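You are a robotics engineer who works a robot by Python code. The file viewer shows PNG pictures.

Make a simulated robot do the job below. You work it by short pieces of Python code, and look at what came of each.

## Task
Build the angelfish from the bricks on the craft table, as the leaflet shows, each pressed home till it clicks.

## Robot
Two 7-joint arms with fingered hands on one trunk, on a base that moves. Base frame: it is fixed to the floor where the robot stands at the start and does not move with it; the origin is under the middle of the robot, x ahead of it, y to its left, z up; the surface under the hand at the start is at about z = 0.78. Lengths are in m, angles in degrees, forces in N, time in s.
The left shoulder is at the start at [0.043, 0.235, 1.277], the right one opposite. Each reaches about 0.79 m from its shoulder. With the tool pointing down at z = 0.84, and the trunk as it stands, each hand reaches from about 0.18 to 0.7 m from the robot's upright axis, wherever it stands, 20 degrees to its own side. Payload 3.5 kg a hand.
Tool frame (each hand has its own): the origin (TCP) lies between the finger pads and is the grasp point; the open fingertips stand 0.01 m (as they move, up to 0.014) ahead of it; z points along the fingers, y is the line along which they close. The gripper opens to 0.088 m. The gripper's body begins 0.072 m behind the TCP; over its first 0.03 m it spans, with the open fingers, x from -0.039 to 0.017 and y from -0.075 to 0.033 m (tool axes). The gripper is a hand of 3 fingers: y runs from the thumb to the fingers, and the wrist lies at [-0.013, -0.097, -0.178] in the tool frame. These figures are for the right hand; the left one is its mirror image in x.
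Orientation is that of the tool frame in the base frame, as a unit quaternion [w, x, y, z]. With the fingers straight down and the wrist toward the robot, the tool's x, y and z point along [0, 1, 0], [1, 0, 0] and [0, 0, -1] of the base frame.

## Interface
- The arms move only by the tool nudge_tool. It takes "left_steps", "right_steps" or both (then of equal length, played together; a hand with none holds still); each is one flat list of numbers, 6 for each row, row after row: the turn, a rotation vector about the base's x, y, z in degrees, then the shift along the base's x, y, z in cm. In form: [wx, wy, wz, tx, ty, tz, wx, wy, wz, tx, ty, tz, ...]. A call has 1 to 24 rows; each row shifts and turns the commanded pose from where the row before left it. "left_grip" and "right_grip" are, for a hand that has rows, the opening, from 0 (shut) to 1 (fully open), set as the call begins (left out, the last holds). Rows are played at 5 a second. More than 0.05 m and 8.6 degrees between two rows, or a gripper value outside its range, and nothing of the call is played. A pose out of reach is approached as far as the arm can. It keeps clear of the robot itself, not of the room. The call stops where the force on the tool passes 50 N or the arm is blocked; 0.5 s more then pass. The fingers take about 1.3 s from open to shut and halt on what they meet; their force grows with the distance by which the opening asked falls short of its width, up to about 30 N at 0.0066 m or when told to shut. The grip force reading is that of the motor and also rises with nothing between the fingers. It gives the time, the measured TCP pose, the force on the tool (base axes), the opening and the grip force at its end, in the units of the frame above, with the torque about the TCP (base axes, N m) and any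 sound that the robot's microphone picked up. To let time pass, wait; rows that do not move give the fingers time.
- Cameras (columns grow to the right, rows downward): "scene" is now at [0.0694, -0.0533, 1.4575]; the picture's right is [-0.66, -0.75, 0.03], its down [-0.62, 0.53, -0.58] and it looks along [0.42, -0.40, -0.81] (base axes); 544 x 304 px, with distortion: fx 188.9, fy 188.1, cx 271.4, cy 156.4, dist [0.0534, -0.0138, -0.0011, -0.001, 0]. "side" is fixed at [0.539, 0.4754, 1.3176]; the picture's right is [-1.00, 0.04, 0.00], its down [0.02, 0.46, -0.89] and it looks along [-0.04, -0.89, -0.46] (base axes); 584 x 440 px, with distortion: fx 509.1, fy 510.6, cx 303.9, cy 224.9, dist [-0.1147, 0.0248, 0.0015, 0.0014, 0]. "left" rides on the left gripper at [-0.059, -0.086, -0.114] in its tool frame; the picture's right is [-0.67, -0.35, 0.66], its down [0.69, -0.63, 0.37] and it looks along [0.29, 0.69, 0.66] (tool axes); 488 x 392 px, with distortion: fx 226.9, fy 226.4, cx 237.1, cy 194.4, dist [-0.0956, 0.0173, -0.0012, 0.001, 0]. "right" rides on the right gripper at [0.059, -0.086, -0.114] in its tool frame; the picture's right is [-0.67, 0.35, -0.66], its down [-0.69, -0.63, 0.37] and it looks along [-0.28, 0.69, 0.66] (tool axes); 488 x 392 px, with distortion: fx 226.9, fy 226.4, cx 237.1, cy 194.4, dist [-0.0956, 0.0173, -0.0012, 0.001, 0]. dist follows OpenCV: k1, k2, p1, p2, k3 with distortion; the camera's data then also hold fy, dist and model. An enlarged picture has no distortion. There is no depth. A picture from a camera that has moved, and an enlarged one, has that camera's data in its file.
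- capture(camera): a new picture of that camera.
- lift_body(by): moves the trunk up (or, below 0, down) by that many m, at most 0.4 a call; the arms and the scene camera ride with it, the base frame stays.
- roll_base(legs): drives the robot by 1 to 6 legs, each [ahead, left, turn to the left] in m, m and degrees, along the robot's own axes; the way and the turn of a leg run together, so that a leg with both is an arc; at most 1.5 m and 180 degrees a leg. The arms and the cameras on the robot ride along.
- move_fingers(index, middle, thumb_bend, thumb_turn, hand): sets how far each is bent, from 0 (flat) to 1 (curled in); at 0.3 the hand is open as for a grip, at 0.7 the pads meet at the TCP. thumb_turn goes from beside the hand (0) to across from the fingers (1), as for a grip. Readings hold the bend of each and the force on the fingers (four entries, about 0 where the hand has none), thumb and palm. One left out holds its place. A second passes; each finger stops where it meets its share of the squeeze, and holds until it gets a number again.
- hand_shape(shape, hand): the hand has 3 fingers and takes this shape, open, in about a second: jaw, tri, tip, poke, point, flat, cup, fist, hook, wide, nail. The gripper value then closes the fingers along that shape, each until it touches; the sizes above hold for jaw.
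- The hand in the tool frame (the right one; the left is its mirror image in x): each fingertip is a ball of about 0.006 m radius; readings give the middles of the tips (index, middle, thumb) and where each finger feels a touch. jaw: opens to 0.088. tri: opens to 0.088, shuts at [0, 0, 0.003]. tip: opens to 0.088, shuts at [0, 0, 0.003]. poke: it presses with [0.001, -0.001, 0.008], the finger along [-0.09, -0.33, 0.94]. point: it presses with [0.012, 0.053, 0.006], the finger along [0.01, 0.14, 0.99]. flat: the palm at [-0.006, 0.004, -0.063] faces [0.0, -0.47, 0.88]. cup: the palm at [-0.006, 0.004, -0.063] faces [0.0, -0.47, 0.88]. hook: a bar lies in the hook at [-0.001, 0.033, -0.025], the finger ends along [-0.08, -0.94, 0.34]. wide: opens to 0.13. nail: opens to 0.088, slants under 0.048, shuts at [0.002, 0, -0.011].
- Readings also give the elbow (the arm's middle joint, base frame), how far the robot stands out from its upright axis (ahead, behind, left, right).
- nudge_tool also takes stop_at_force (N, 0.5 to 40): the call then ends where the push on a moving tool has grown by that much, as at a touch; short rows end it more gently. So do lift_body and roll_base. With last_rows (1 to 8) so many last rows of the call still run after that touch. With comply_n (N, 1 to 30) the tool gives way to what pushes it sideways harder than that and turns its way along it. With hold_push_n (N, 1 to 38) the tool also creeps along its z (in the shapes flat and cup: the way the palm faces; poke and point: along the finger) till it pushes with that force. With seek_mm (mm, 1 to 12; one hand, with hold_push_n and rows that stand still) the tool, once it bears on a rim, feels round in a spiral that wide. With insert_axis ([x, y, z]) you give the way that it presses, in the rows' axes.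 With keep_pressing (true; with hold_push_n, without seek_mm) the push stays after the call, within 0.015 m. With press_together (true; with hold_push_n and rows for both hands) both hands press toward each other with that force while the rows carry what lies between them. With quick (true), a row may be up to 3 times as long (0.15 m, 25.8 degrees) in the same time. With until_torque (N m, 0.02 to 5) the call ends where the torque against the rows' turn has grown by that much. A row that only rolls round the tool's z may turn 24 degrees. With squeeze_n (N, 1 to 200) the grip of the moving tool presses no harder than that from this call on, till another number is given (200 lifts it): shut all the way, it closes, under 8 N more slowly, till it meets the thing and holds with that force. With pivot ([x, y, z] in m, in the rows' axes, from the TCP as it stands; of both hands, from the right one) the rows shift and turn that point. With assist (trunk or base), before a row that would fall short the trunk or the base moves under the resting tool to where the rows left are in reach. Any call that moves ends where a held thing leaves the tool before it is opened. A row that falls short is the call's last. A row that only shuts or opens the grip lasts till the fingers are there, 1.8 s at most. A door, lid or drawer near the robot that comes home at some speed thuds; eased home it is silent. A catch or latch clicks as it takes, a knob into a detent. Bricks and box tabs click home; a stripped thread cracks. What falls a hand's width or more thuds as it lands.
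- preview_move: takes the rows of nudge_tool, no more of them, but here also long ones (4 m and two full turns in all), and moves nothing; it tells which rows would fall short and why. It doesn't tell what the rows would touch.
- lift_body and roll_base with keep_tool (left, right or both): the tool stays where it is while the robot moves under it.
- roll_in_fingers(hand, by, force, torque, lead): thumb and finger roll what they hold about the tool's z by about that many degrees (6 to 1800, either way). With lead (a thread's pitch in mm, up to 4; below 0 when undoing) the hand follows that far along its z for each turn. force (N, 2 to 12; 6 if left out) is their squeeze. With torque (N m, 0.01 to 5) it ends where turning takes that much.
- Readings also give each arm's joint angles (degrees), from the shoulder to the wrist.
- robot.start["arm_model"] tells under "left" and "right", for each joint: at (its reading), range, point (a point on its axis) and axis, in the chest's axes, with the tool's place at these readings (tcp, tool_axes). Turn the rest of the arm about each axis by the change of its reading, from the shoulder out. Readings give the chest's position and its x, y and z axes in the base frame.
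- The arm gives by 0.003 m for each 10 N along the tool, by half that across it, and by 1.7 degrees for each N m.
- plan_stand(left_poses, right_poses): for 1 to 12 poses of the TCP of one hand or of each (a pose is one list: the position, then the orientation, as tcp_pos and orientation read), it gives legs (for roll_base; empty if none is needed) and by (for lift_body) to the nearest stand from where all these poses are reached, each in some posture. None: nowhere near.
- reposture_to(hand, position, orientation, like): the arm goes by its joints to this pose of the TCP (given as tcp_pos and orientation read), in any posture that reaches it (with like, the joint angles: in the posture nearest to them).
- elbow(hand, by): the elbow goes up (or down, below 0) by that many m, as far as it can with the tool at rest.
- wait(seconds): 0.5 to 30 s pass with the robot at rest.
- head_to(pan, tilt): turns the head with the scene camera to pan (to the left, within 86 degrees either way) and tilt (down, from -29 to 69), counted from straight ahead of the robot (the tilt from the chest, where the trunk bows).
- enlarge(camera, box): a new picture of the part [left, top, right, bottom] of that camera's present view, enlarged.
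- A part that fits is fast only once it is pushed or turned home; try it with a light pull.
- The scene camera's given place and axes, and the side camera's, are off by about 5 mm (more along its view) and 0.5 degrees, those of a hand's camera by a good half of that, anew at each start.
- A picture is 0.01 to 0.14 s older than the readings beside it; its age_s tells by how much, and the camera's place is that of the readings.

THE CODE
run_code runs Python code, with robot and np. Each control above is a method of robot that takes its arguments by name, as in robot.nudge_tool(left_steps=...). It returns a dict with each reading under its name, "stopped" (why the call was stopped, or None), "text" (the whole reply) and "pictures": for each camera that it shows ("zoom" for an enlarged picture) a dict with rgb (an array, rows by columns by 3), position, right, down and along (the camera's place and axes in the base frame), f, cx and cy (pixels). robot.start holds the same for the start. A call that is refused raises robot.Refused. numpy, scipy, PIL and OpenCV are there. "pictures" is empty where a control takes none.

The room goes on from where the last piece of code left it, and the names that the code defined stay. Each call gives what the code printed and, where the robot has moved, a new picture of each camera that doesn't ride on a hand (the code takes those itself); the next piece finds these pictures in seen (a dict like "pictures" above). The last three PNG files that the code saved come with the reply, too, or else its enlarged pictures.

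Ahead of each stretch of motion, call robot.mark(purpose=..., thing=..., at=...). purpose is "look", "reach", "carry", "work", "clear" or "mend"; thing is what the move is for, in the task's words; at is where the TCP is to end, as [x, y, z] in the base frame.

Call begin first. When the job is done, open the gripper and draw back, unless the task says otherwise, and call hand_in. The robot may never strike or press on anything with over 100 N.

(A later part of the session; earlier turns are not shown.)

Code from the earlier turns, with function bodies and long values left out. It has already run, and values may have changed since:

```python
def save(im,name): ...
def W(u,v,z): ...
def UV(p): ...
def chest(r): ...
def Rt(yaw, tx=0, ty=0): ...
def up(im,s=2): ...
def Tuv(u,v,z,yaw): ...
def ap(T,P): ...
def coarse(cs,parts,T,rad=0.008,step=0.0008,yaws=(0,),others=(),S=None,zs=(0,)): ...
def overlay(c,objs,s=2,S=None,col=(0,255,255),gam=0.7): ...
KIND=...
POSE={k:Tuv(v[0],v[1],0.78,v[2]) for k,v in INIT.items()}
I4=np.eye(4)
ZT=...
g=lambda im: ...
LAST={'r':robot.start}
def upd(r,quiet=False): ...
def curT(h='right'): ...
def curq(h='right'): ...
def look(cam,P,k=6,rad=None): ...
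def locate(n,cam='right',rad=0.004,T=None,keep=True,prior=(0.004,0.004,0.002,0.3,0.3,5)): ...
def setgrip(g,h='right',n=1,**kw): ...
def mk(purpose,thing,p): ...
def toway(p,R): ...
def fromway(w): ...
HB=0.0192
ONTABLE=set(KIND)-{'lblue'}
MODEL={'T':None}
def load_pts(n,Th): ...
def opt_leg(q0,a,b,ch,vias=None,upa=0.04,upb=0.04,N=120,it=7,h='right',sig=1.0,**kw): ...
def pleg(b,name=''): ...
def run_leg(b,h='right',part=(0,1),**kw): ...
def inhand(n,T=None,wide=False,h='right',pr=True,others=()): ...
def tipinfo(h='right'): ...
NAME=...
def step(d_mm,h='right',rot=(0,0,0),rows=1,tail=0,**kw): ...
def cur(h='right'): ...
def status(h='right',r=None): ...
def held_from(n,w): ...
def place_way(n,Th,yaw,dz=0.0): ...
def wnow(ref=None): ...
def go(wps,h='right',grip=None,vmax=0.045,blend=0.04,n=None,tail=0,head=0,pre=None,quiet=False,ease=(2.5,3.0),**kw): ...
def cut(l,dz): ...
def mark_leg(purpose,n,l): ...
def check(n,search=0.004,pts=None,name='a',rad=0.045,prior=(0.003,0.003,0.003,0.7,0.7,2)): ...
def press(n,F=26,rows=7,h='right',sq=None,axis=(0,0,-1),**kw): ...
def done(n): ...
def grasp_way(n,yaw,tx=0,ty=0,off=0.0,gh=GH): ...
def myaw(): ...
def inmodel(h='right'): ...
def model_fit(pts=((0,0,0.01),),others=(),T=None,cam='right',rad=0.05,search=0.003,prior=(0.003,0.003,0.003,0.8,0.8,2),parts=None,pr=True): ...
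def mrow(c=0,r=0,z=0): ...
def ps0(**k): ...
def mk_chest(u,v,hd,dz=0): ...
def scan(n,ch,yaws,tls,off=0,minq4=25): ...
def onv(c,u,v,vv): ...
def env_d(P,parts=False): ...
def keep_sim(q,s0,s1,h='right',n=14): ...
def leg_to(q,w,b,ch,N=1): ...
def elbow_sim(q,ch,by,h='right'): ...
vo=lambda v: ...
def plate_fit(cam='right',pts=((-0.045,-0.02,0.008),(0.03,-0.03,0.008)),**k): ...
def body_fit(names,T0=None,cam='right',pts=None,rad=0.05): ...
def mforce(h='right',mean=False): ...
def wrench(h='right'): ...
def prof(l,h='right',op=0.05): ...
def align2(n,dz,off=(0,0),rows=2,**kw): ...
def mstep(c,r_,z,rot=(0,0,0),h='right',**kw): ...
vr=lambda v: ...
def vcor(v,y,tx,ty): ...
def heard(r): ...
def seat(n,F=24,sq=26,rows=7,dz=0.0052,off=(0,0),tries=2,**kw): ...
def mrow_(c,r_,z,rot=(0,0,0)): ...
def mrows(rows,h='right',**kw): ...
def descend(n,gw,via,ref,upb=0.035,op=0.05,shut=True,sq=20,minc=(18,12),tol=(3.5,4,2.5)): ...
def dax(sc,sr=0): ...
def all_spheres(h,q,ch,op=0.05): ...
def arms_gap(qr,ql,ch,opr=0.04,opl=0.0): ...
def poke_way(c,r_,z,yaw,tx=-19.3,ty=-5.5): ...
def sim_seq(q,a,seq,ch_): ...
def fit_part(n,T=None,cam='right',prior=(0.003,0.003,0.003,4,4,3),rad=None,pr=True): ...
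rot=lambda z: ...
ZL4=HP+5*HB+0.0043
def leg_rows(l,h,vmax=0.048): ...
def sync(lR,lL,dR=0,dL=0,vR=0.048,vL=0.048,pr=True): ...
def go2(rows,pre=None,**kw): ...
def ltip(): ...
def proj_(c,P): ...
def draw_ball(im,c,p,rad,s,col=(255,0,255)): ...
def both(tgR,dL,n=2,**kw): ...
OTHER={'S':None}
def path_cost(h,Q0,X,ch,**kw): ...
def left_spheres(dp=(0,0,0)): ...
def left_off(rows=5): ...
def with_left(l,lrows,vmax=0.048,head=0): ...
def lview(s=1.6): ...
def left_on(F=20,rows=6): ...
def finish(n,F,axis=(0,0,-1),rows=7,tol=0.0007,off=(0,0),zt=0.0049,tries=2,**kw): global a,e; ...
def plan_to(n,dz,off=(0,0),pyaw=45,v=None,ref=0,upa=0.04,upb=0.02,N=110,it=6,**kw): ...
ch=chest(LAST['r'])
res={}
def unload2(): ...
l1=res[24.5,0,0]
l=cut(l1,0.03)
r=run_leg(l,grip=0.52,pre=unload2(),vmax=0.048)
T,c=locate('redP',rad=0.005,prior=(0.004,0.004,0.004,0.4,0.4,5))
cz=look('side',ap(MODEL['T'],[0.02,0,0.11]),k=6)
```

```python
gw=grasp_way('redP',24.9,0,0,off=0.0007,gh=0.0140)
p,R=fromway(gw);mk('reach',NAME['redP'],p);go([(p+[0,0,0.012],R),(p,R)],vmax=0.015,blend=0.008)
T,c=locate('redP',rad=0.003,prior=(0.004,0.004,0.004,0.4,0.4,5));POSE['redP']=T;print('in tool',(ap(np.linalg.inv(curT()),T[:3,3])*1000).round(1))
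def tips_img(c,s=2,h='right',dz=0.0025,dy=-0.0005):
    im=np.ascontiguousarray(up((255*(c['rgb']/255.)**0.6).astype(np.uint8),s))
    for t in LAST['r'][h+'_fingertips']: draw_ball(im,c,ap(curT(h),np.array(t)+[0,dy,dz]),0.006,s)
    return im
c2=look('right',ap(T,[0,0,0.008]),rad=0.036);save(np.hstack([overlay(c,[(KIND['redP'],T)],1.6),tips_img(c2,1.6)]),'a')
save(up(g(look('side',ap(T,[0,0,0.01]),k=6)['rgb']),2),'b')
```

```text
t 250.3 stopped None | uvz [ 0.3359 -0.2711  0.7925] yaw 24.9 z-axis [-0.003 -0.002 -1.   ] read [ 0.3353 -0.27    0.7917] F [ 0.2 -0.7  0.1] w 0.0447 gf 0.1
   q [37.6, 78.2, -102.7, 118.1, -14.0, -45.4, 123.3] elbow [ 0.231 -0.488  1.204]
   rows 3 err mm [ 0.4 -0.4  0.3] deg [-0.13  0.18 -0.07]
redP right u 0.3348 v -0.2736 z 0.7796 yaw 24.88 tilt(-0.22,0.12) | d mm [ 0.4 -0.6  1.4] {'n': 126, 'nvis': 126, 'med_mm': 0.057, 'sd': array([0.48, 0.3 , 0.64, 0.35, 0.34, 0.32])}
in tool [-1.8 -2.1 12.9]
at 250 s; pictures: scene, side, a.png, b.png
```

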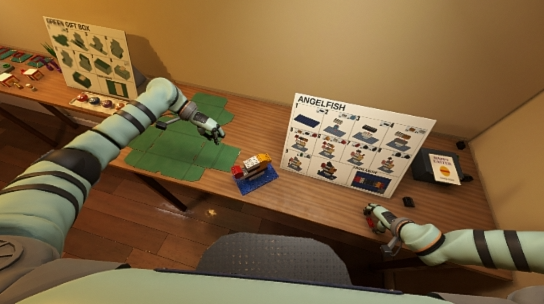

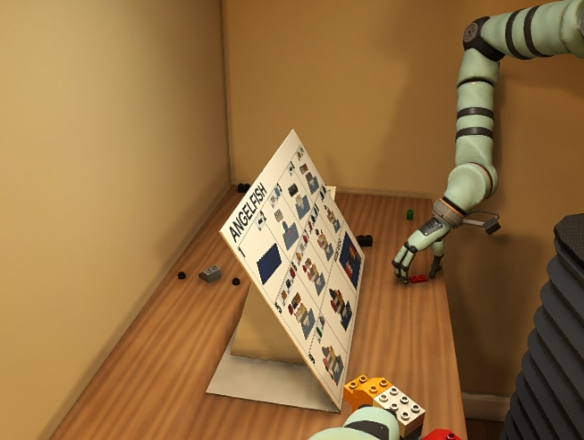

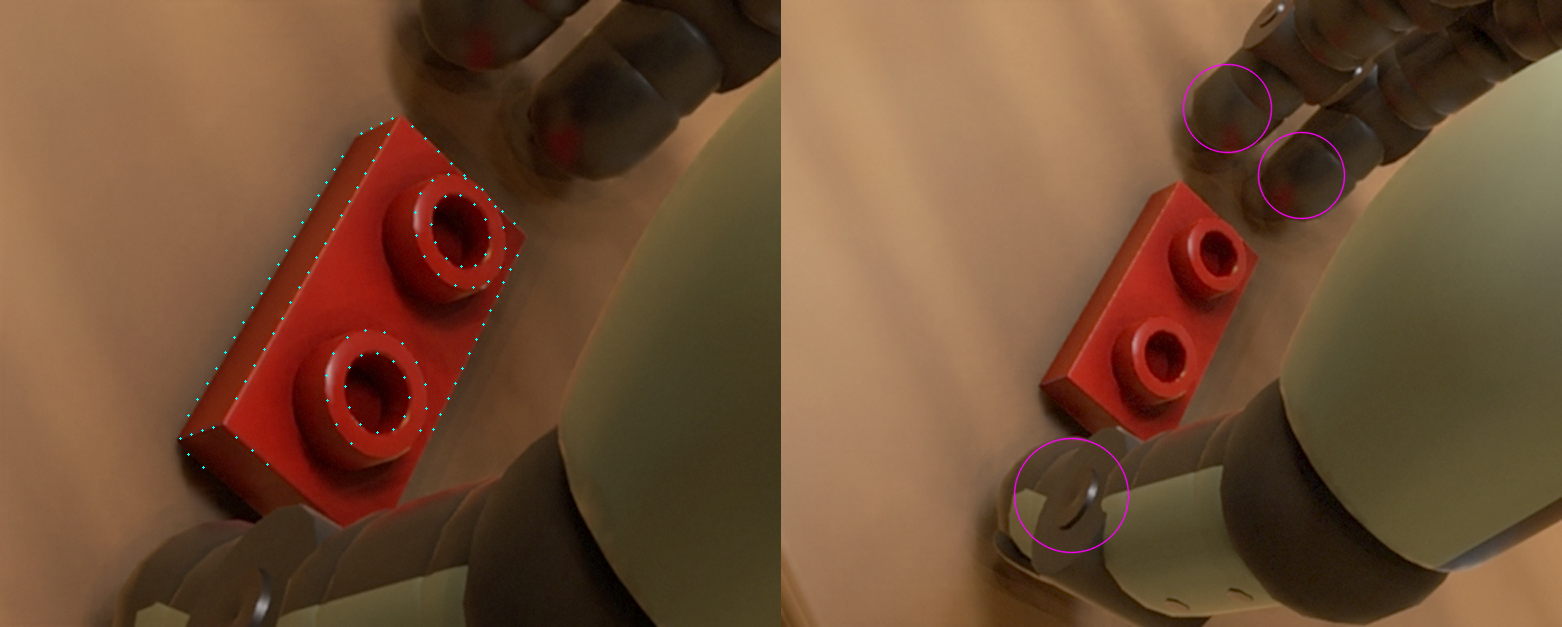

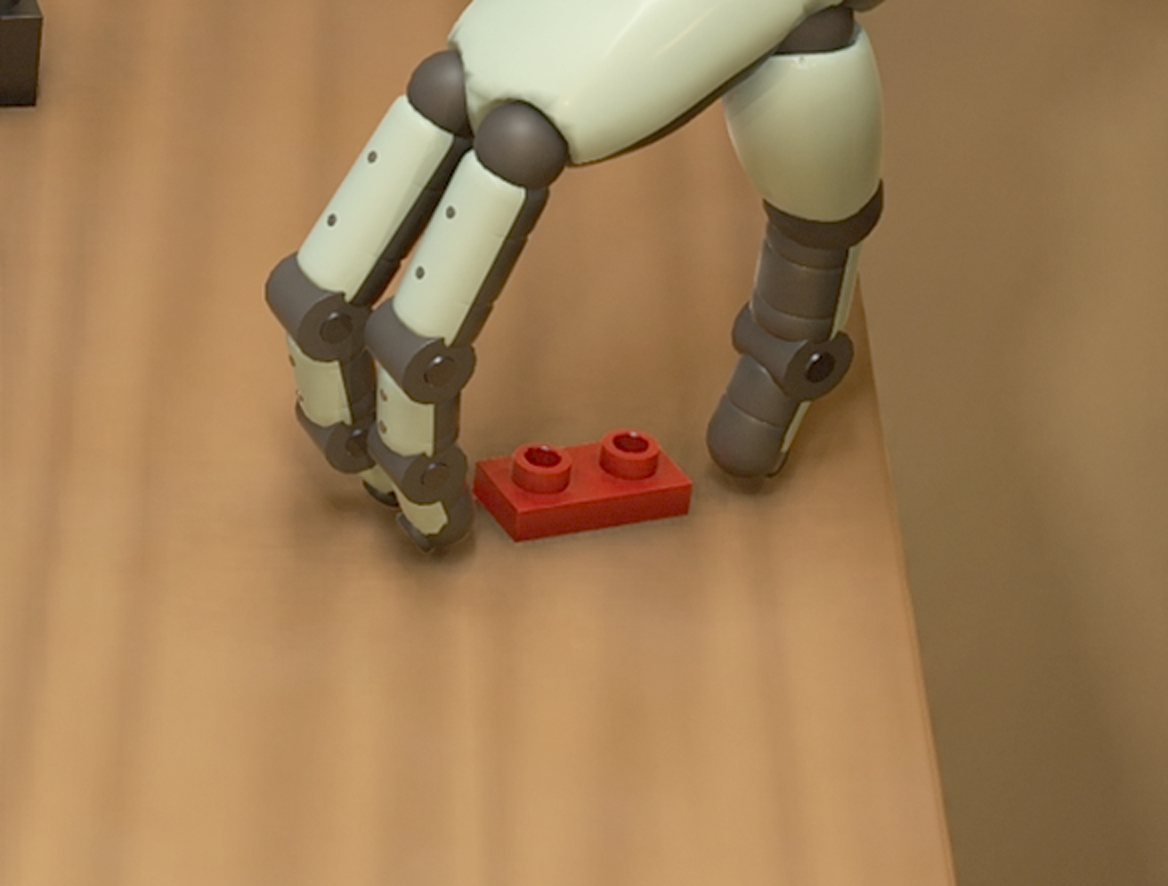

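```python
r=step((0,0,-1.4),tail=1);r=setgrip(0,squeeze_n=12);ONTABLE.discard('redP')
T,c=inhand('redP',POSE['redP']);c2=look('right',ap(T,[0,0,0.008]),rad=0.036);save(np.hstack([overlay(c,[(KIND['redP'],T)],1.6),tips_img(c2,1.6)]),'a')
save(up(g(look('side',ap(T,[0,0,0.01]),k=6)['rgb']),2),'b')
```

```text
t 250.9 stopped None | uvz [ 0.3358 -0.2707  0.7908] yaw 24.9 z-axis [-0.002 -0.    -1.   ] read [ 0.3358 -0.2706  0.7904] F [0.3 0.3 1.1] w 0.045 gf 0.1
   q [37.3, 78.0, -102.5, 117.8, -14.3, -45.4, 123.5] elbow [ 0.232 -0.487  1.203]
t 251.8 stopped None | uvz [ 0.3359 -0.2705  0.791 ] yaw 24.9 z-axis [-0.002  0.001 -1.   ] read [ 0.3359 -0.2703  0.7907] F [0.4 0.5 3.5] w 0.0302 gf 0.1
   q [37.3, 78.0, -102.5, 117.8, -14.4, -45.4, 123.5] elbow [ 0.233 -0.489  1.203]
   tips [[0.0047, 0.0214, 0.0031], [-0.0088, 0.0203, 0.0032], [0.0006, -0.0215, 0.0029]] ff [2.5, 0.7, 0.0, 0.0, 1.0, 0.0]
held redP u 0.3354 v -0.2732 z 0.7795 yaw 22.98 tilt(-0.66,0.53) in tool mm [-2.27 -1.53 11.5 ] x-axis [-0.033  0.999 -0.009] z [ 0.015 -0.008 -1.   ] {'n': 97, 'nvis': 97, 'med_mm': 0.041, 'sd': array([0.82, 0.48, 0.99, 0.86, 0.88, 0.49])}
at 252 s; pictures: scene, side, a.png, b.png
```

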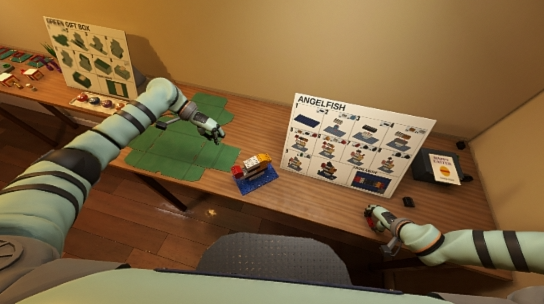

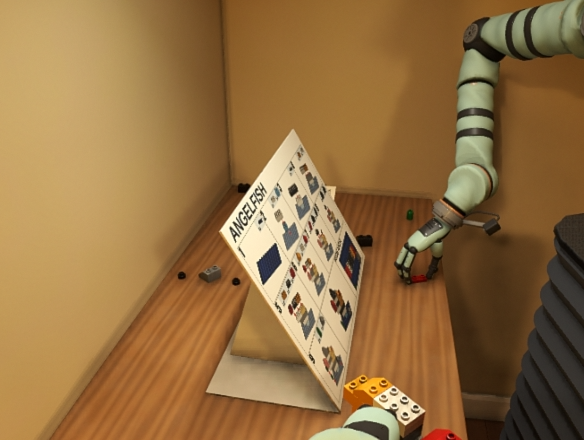

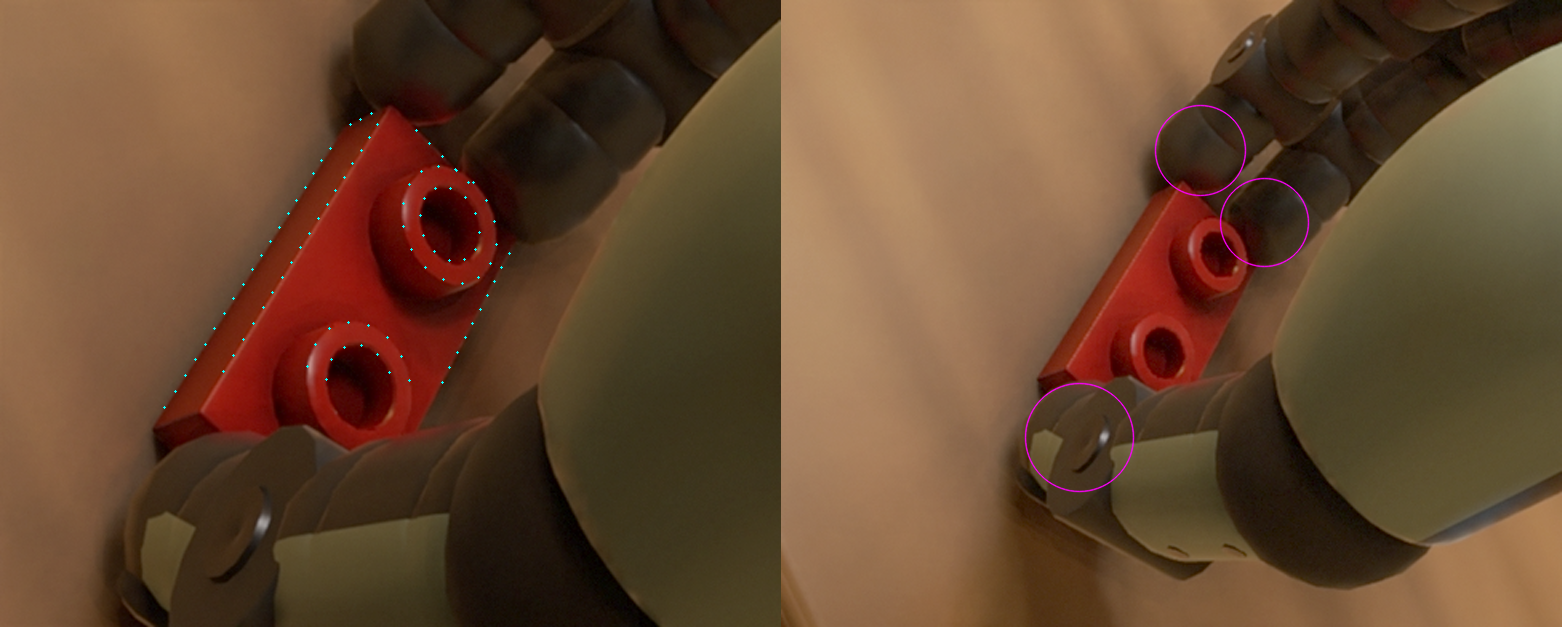

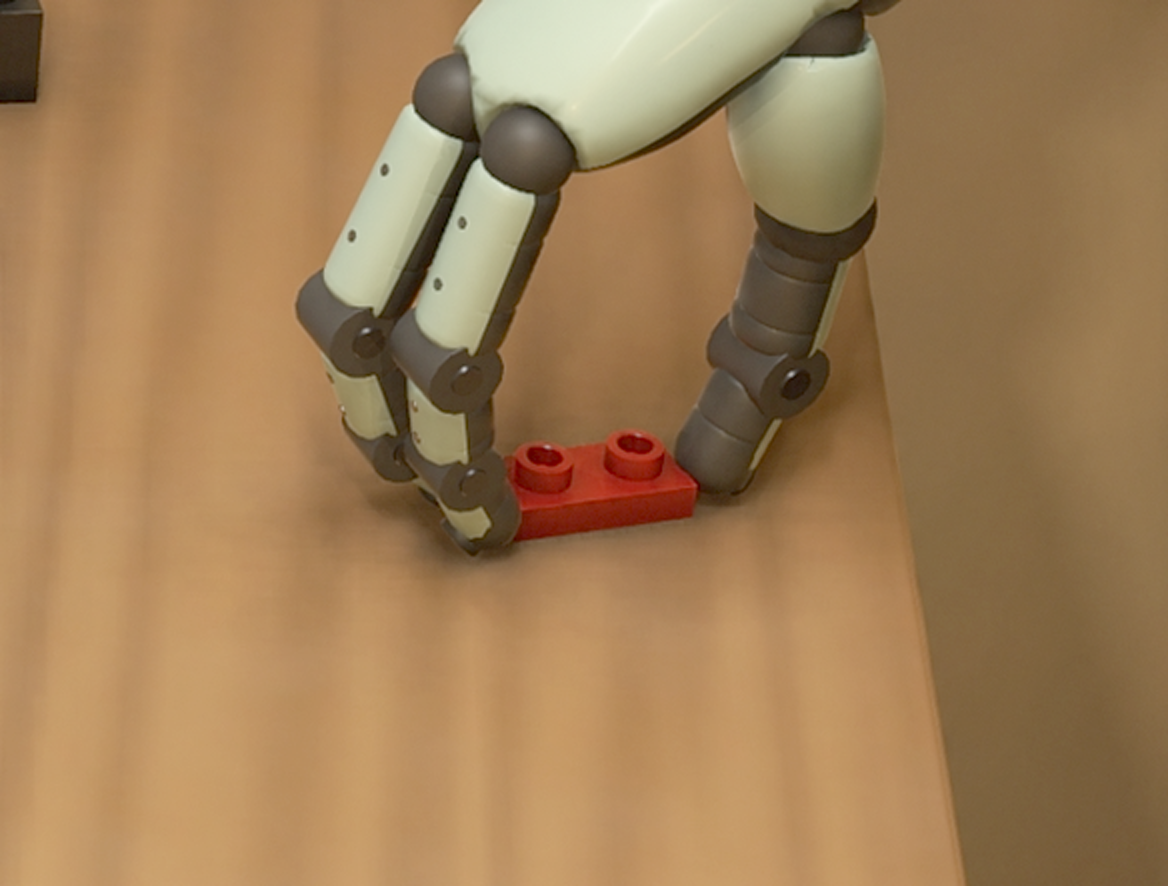

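```python
r=setgrip(0,n=2,squeeze_n=12)
T,c=inhand('redP');c2=look('right',ap(T,[0,0,0.008]),rad=0.036);save(np.hstack([overlay(c,[(KIND['redP'],T)],1.6),tips_img(c2,1.6)]),'a')
save(up(g(look('side',ap(T,[0,0,0.01]),k=6)['rgb']),2),'b')
```

```text
t 252.7 stopped None | uvz [ 0.3354 -0.2698  0.7936] yaw 24.8 z-axis [-0.  0. -1.] read [ 0.3363 -0.2692  0.7928] F [-0.3 -0.6 10.1] w 0.0262 gf 6.1
   q [37.6, 78.3, -102.6, 118.3, -13.9, -45.4, 123.2] elbow [ 0.233 -0.491  1.207]
   tips [[0.0055, 0.0149, 0.0017], [-0.0094, 0.0167, 0.0019], [-0.0004, -0.0151, 0.0011]] ff [7.9, 4.9, 0.1, 0.1, 12.8, 0.0]
held redP u 0.3346 v -0.2732 z 0.7792 yaw 22.51 tilt(1.75,0.11) in tool mm [-2.72 -2.22 14.44] x-axis [-0.041  0.999  0.029] z [-0.011  0.028 -1.   ] {'n': 73, 'nvis': 81, 'med_mm': 0.074, 'sd': array([1.05, 0.46, 1.24, 1.04, 1.78, 0.55])}
at 253 s; pictures: scene, side, a.png, b.png
```

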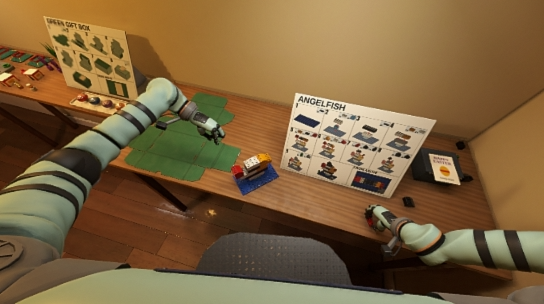

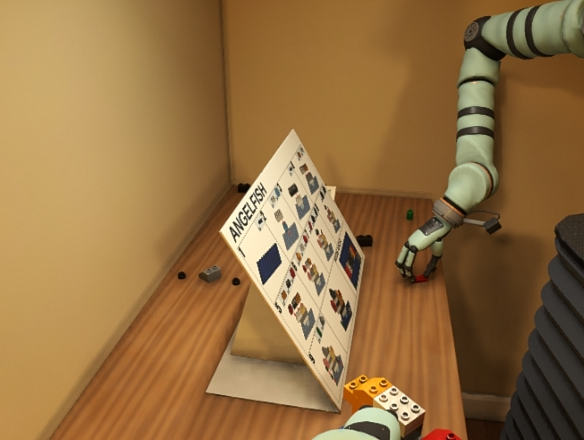

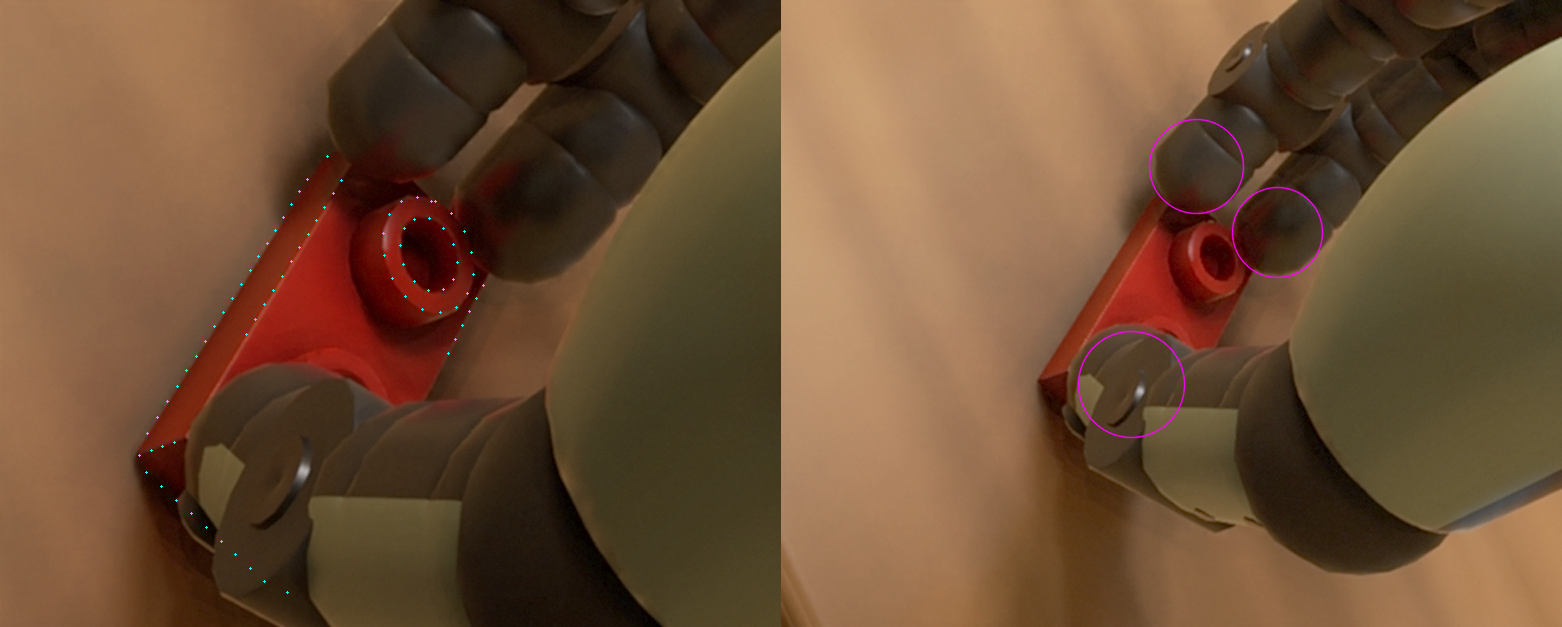

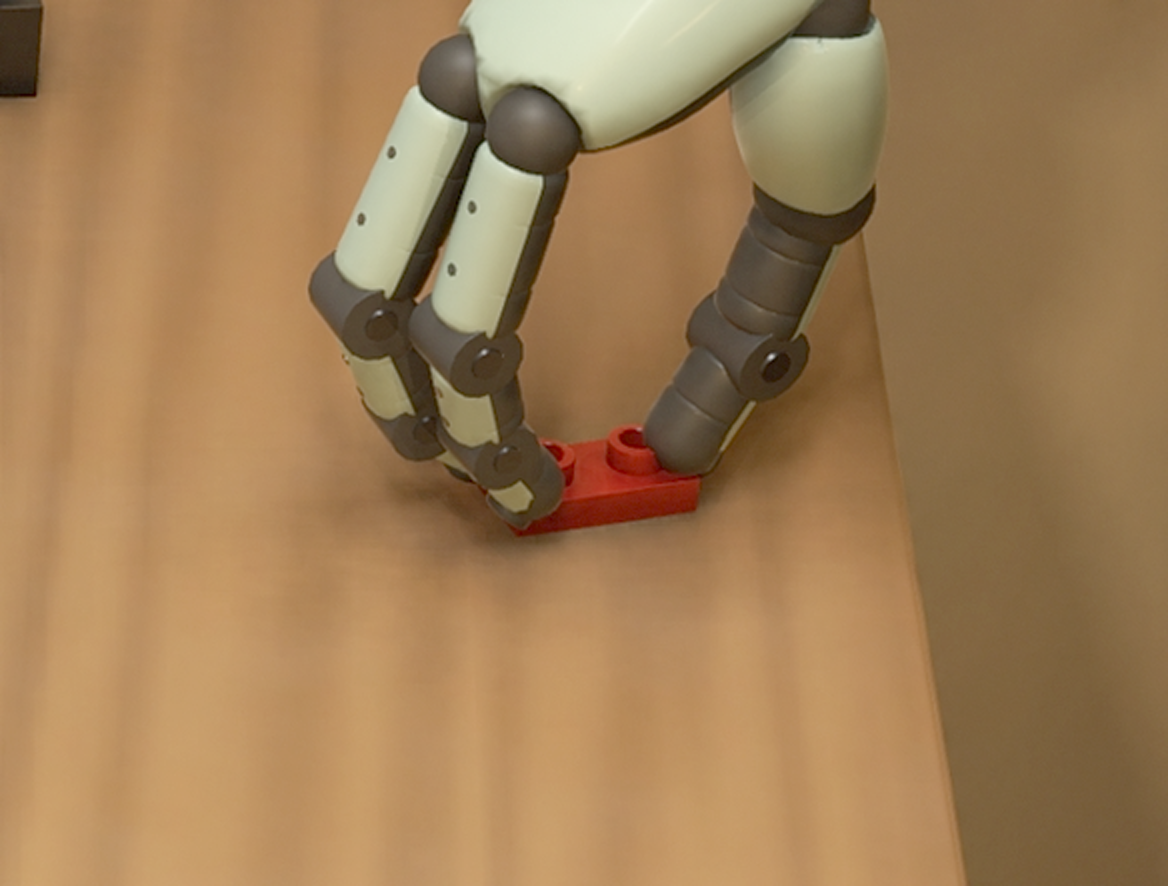

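```python
mk('carry',NAME['redP'],cur()[0]+[0,0,0.004])
r=step((0,0,7.0),rows=2,tail=1);tipinfo()
T,c=inhand('redP',wide=True);c2=look('right',ap(T,[0,0,0.008]),rad=0.036);save(np.hstack([overlay(c,[(KIND['redP'],T)],1.6),tips_img(c2,1.6)]),'a')
save(up(g(look('side',ap(T,[0,0,0.01]),k=6)['rgb']),2),'b');save(up(g(look('scene',ap(T,[0,0,0.01]),k=6)['rgb']),2),'c')
```

```text
t 253.6 stopped None | uvz [ 0.335  -0.2707  0.7967] yaw 24.8 z-axis [-0.001  0.    -1.   ] read [ 0.3351 -0.2696  0.7957] F [-0.7 -0.5 -0.5] w 0.0223 gf 11.7
   q [37.5, 78.9, -102.4, 119.0, -13.9, -45.6, 123.1] elbow [ 0.232 -0.49   1.204]
   t 253.6 tips [[0.0054, 0.0147, 0.0036], [-0.0095, 0.0167, 0.004], [-0.0004, -0.0151, 0.0011]] ff [3.7, 3.2, 0.0, 0.0, 11.0, 0.1] w 0.0223 gf 11.7
held redP u 0.3349 v -0.2739 z 0.7807 yaw 22.80 tilt(3.00,-0.41) in tool mm [-2.88 -1.4  15.99] x-axis [-0.035  0.998  0.045] z [-0.028  0.044 -0.999] {'n': 68, 'nvis': 75, 'med_mm': 0.068, 'sd': array([1.11, 0.57, 1.24, 1.19, 2.08, 0.67])}
at 254 s; pictures: scene, side, a.png, b.png, c.png
```

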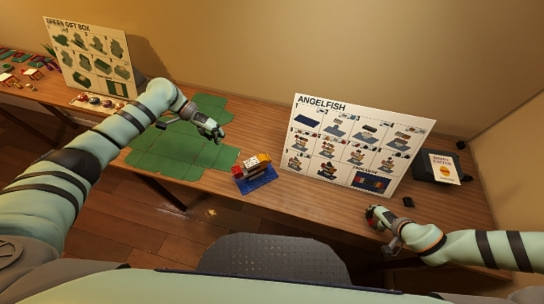

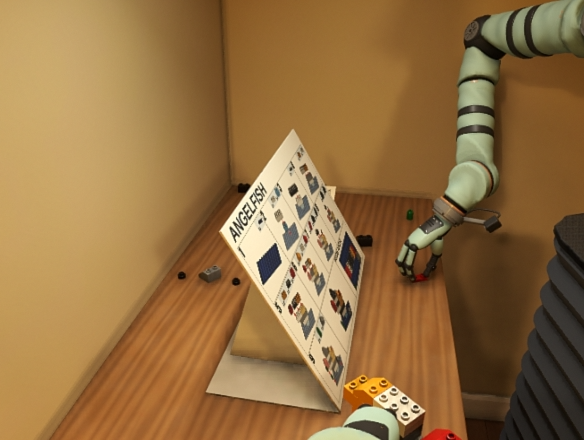

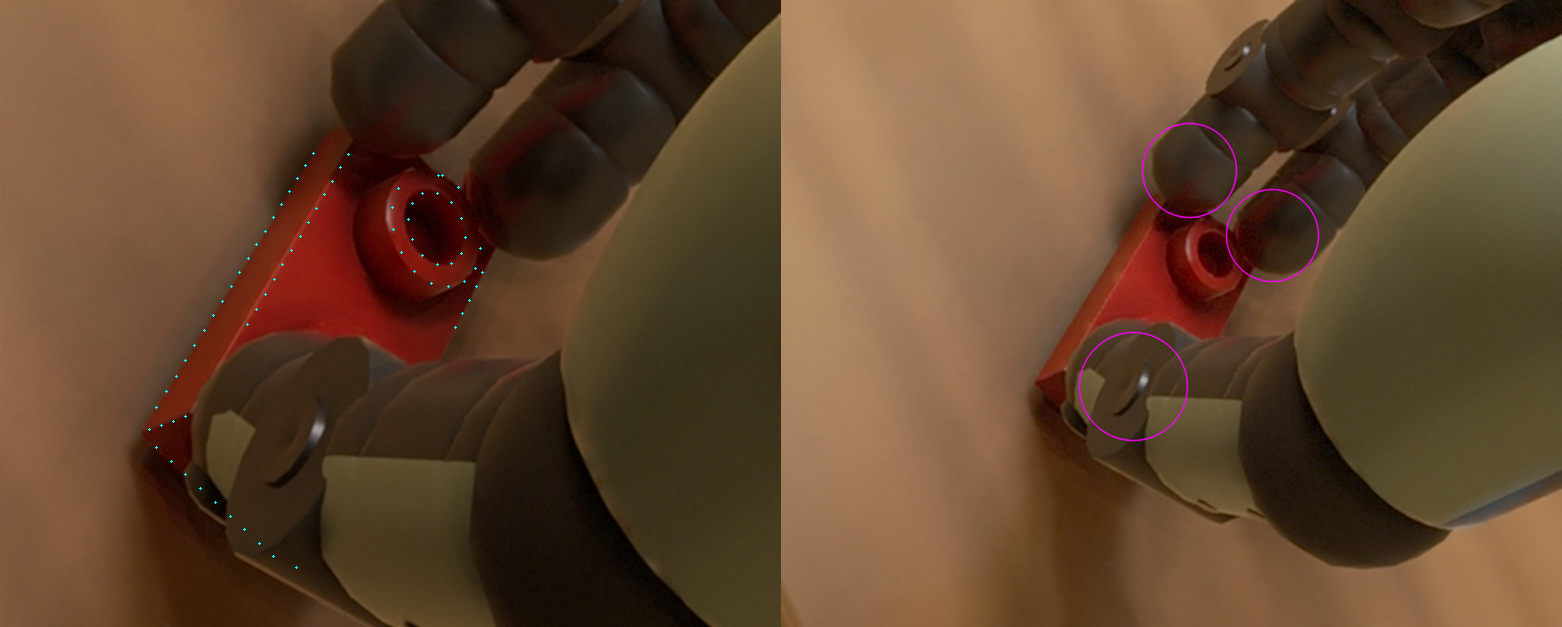

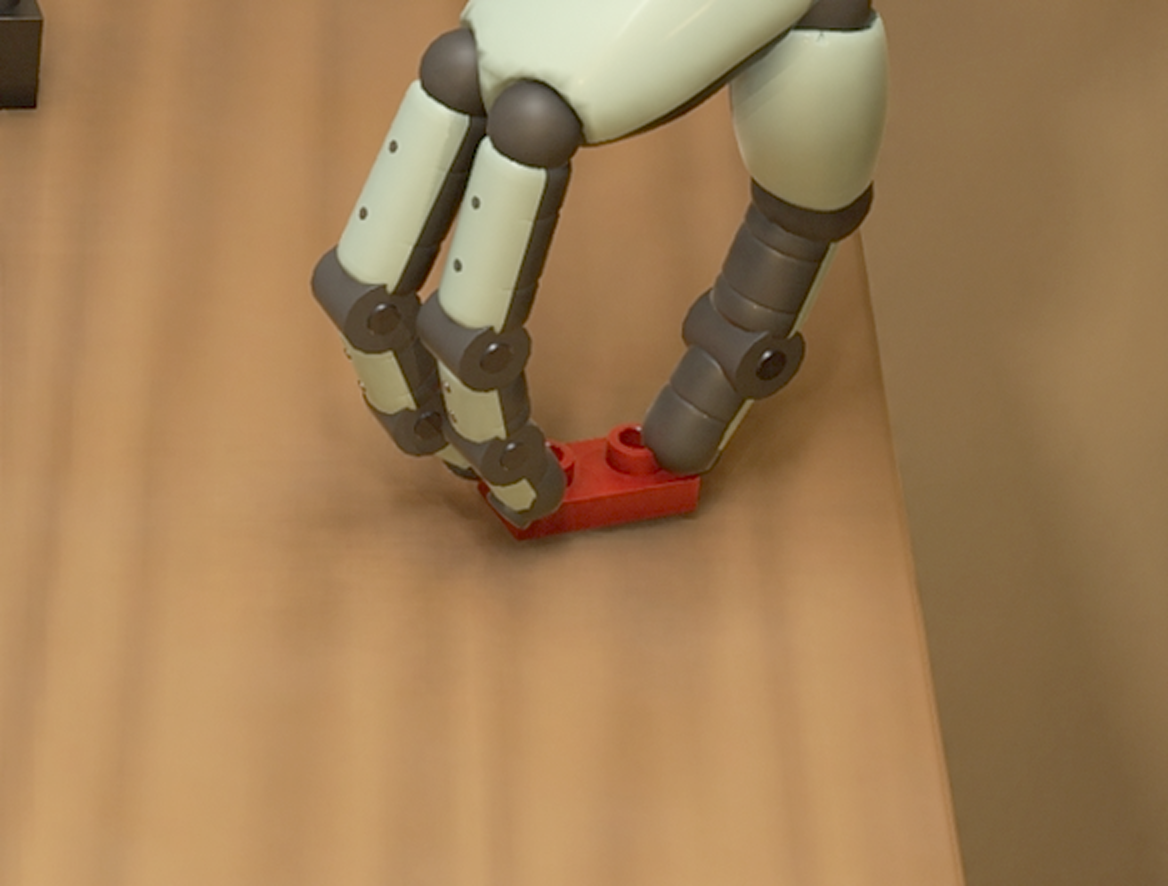

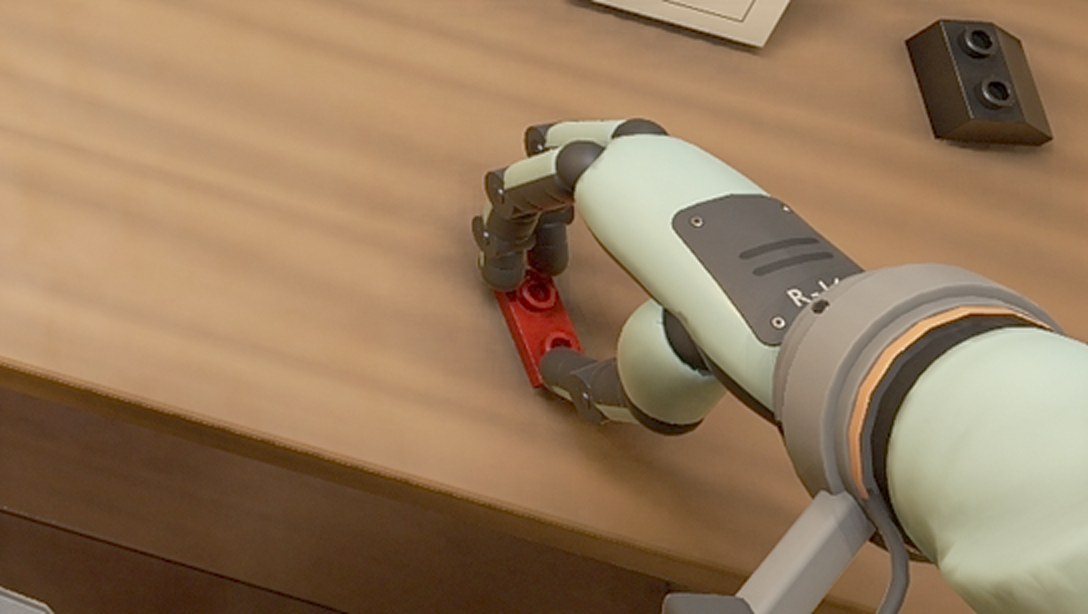

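```python
r=step((0,0,8.0),rows=2,tail=1);tipinfo()
T,c=inhand('redP',wide=True);c2=look('right',ap(T,[0,0,0.008]),rad=0.036)
cs_=look('side',ap(T,[0,0,0.01]),k=6);cc_=look('scene',ap(T,[0,0,0.01]),k=6)
save(np.hstack([overlay(c,[(KIND['redP'],T)],1.6),up(g(cs_['rgb'][100:340,150:450]),392*1.6/240)[:627]]),'a')
```

```text
t 254.7 stopped stopped in row 3 (right hand): the held thing left the tool; the commanded pose is now the measured one | uvz [ 0.3353 -0.2703  0.8038] yaw 24.9 z-axis [ 0.     0.001 -1.   ] read [ 0.3346 -0.2696  0.8023] F [-0.7 -0.6  0. ] w 0.0072 gf 0.1
   q [37.9, 80.0, -102.4, 120.4, -13.2, -45.6, 122.3] elbow [ 0.232 -0.492  1.212]
   >> stopped in row 3 (right hand): the held thing left the tool; the commanded pose is now the measured one
   t 254.7 tips [[0.0051, 0.0098, 0.0027], [-0.0088, 0.0106, 0.0039], [-0.0003, -0.009, 0.0021]] ff [0.1, 0.1, 0.0, 0.1, 0.1, 0.1] w 0.0072 gf 0.1
held redP u 0.3372 v -0.2659 z 0.7853 yaw 17.31 tilt(6.50,-1.49) in tool mm [ 3.14  3.61 18.5 ] x-axis [-0.132  0.986  0.101] z [-0.071  0.093 -0.993] {'n': 35, 'nvis': 64, 'med_mm': 0.102, 'sd': array([1.31, 0.55, 1.83, 1.99, 2.63, 0.77])}
at 255 s; pictures: scene, side, a.png
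```

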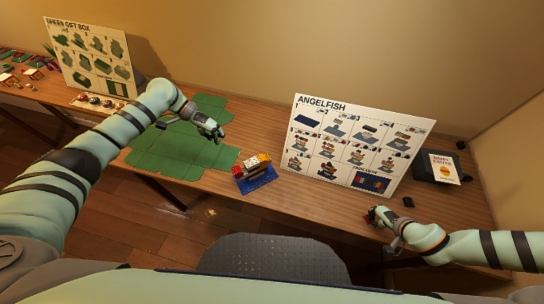

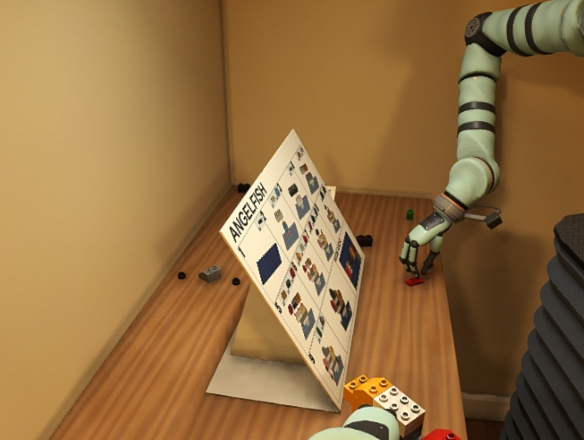

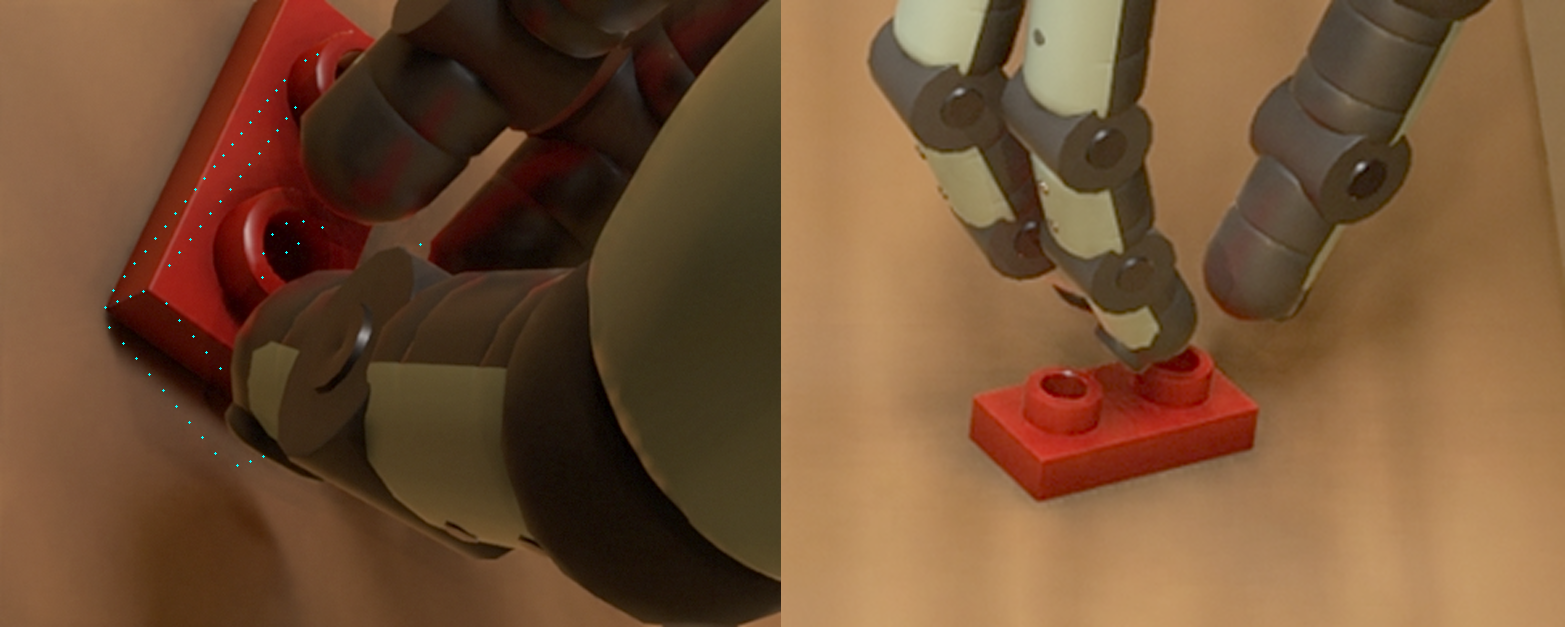

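```python
ONTABLE.add('redP');mk('mend',NAME['redP'],cur()[0]+[0,0,0.01])
r=step((3,4,10.0),rows=2)
r=upd(robot.hand_shape(shape='nail',hand='right'));status('right',r);tipinfo()
T0=Tuv(0.341,-0.265,ZT,20)
c=look('right',ap(T0,[0,0,0.005]),rad=0.035);T,s=coarse([c],[(KIND['redP'],I4)],T0,rad=0.012,step=0.001,yaws=(-15,-10,-5,0,5,10,15));POSE['redP']=T
T,c=locate('redP',rad=0.002,prior=(0.004,0.004,0.002,0.3,0.3,5));POSE['redP']=T
cs_=look('side',cur()[0],k=5);save(np.hstack([overlay(c,[(KIND['redP'],T)],1.6),up(g(cs_['rgb']),392*1.6/440)[:627]]),'a')
```

```text
t 255.7 stopped None | uvz [ 0.3385 -0.2671  0.8118] yaw 24.8 z-axis [ 0.001 -0.    -1.   ] read [ 0.3383 -0.2657  0.8127] F [-0.2 -0.7  0.3] w 0.0 gf 12.0
   q [39.4, 81.0, -102.4, 122.3, -10.6, -46.1, 120.6] elbow [ 0.232 -0.493  1.22 ]
t 256.6 stopped None | uvz [ 0.3384 -0.2672  0.8117] yaw 24.8 z-axis [ 0.001  0.    -1.   ] read [ 0.3383 -0.2657  0.8126] F [-0.2 -1.   0. ] w 0.08 gf 0.0
   q [39.4, 81.0, -102.4, 122.3, -10.7, -46.1, 120.7] elbow [ 0.232 -0.493  1.22 ]
   t 256.6 tips [[0.0013, 0.0461, 0.0034], [-0.0071, -0.0037, -0.0378], [-0.0001, -0.0461, 0.0027]] ff [0.0, 0.1, 0.1, 0.1, 0.0, 0.0] w 0.08 gf 0.0
redP right u 0.3427 v -0.2634 z 0.7775 yaw 31.40 tilt(-0.05,0.03) | d mm [ 2.4 -0.3 -1.9] {'n': 152, 'nvis': 152, 'med_mm': 0.037, 'sd': array([0.32, 0.25, 0.52, 0.27, 0.26, 0.29])}
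at 257 s; pictures: scene, side, a.png
```

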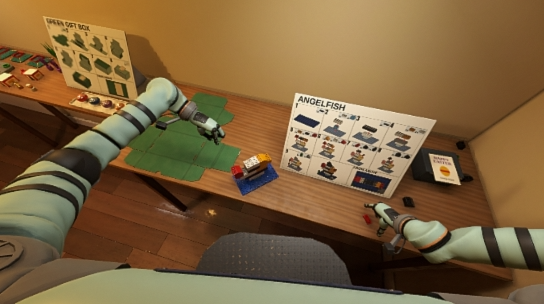

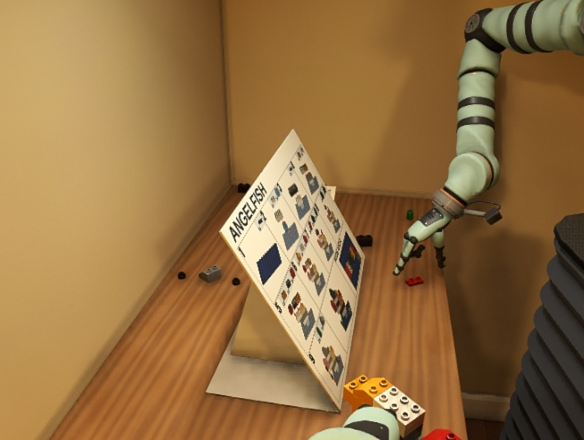

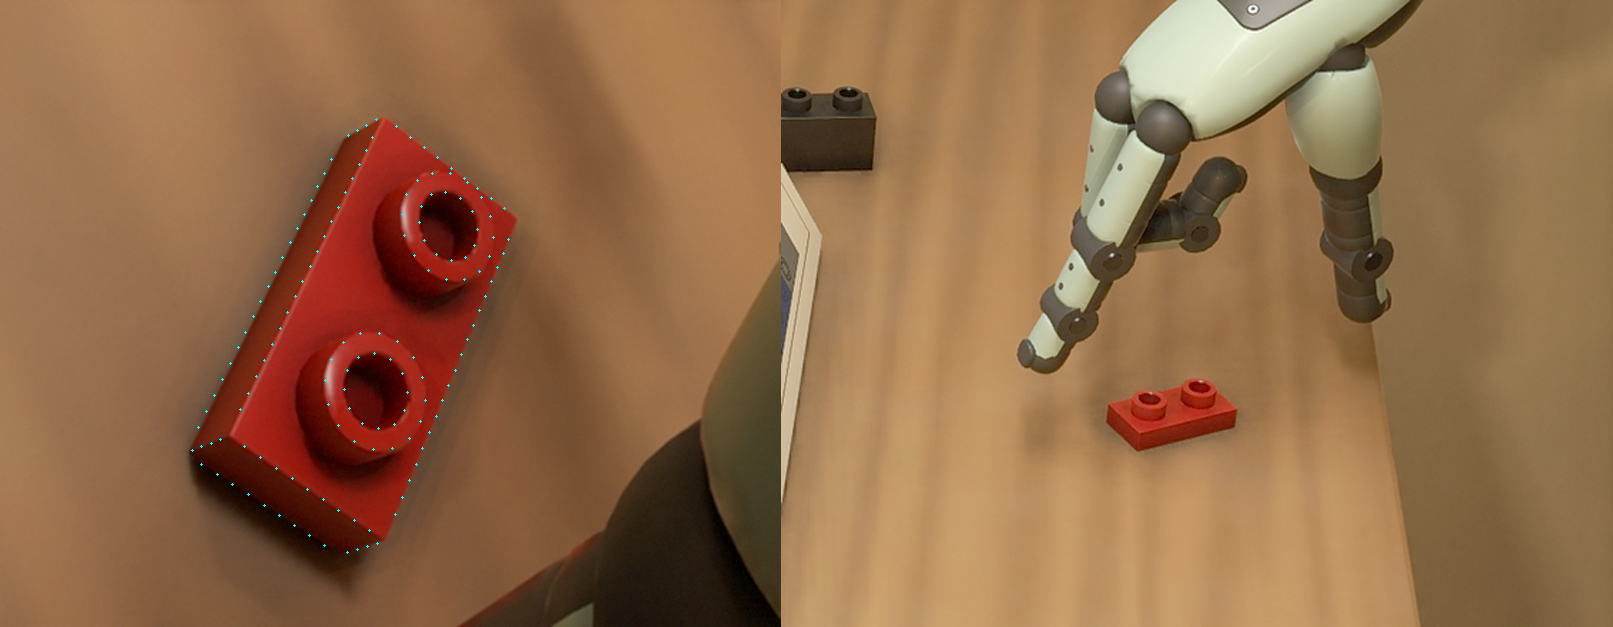

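```python
POSE['redP']=Tuv(0.3420,-0.2640,ZT,31.4)
def way_at(n,yaw,xyz,tx=0,ty=0,T=None):
    T=POSE[n] if T is None else T;R=Rt(yaw,tx,ty);return np.r_[UV(T[:3,3]-R@np.array(xyz)),yaw,tx,ty]
w=way_at('redP',31.4,(0.001,-0.001,0.021));mk('mend',NAME['redP'],W(*w[:3]))
r=go([fromway(w)],grip=0.455,n=3,tail=2);tipinfo()
T,c=locate('redP',rad=0.003,prior=(0.004,0.004,0.002,0.3,0.3,5));POSE['redP']=T;print('in tool',(ap(np.linalg.inv(curT()),T[:3,3])*1000).round(1))
c2=look('right',ap(T,[0,0,0.015]),rad=0.04);cs_=look('side',ap(T,[0,0,0.02]),k=6);save(tips_img(c2,2),'a');save(up(g(cs_['rgb']),2),'b')
```

```text
t 258.2 stopped None | uvz [ 0.3427 -0.2652  0.8022] yaw 31.2 z-axis [-0.003 -0.001 -1.   ] read [ 0.3426 -0.2641  0.801 ] F [0.2 0.5 0.5] w 0.039 gf 0.0
   q [40.0, 79.6, -102.9, 118.4, -15.7, -39.0, 117.3] elbow [ 0.237 -0.489  1.213]
   rows 5 err mm [-0.7 -0.9  1.8] deg [-0.07  0.16 -0.18]
   t 258.2 tips [[0.0002, 0.0242, -0.0111], [-0.0069, -0.0033, -0.0401], [0.0017, -0.024, -0.0125]] ff [0.0, 0.1, 0.0, 0.0, 0.0, 0.0] w 0.039 gf 0.0
redP right u 0.3430 v -0.2647 z 0.7789 yaw 31.43 tilt(-0.05,0.05) | d mm [ 1.  -0.7 -0.5] {'n': 126, 'nvis': 127, 'med_mm': 0.057, 'sd': array([0.4 , 0.24, 0.59, 0.28, 0.27, 0.31])}
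in tool [ 0.3  0.6 23.2]
at 258 s; pictures: scene, side, a.png, b.png
```

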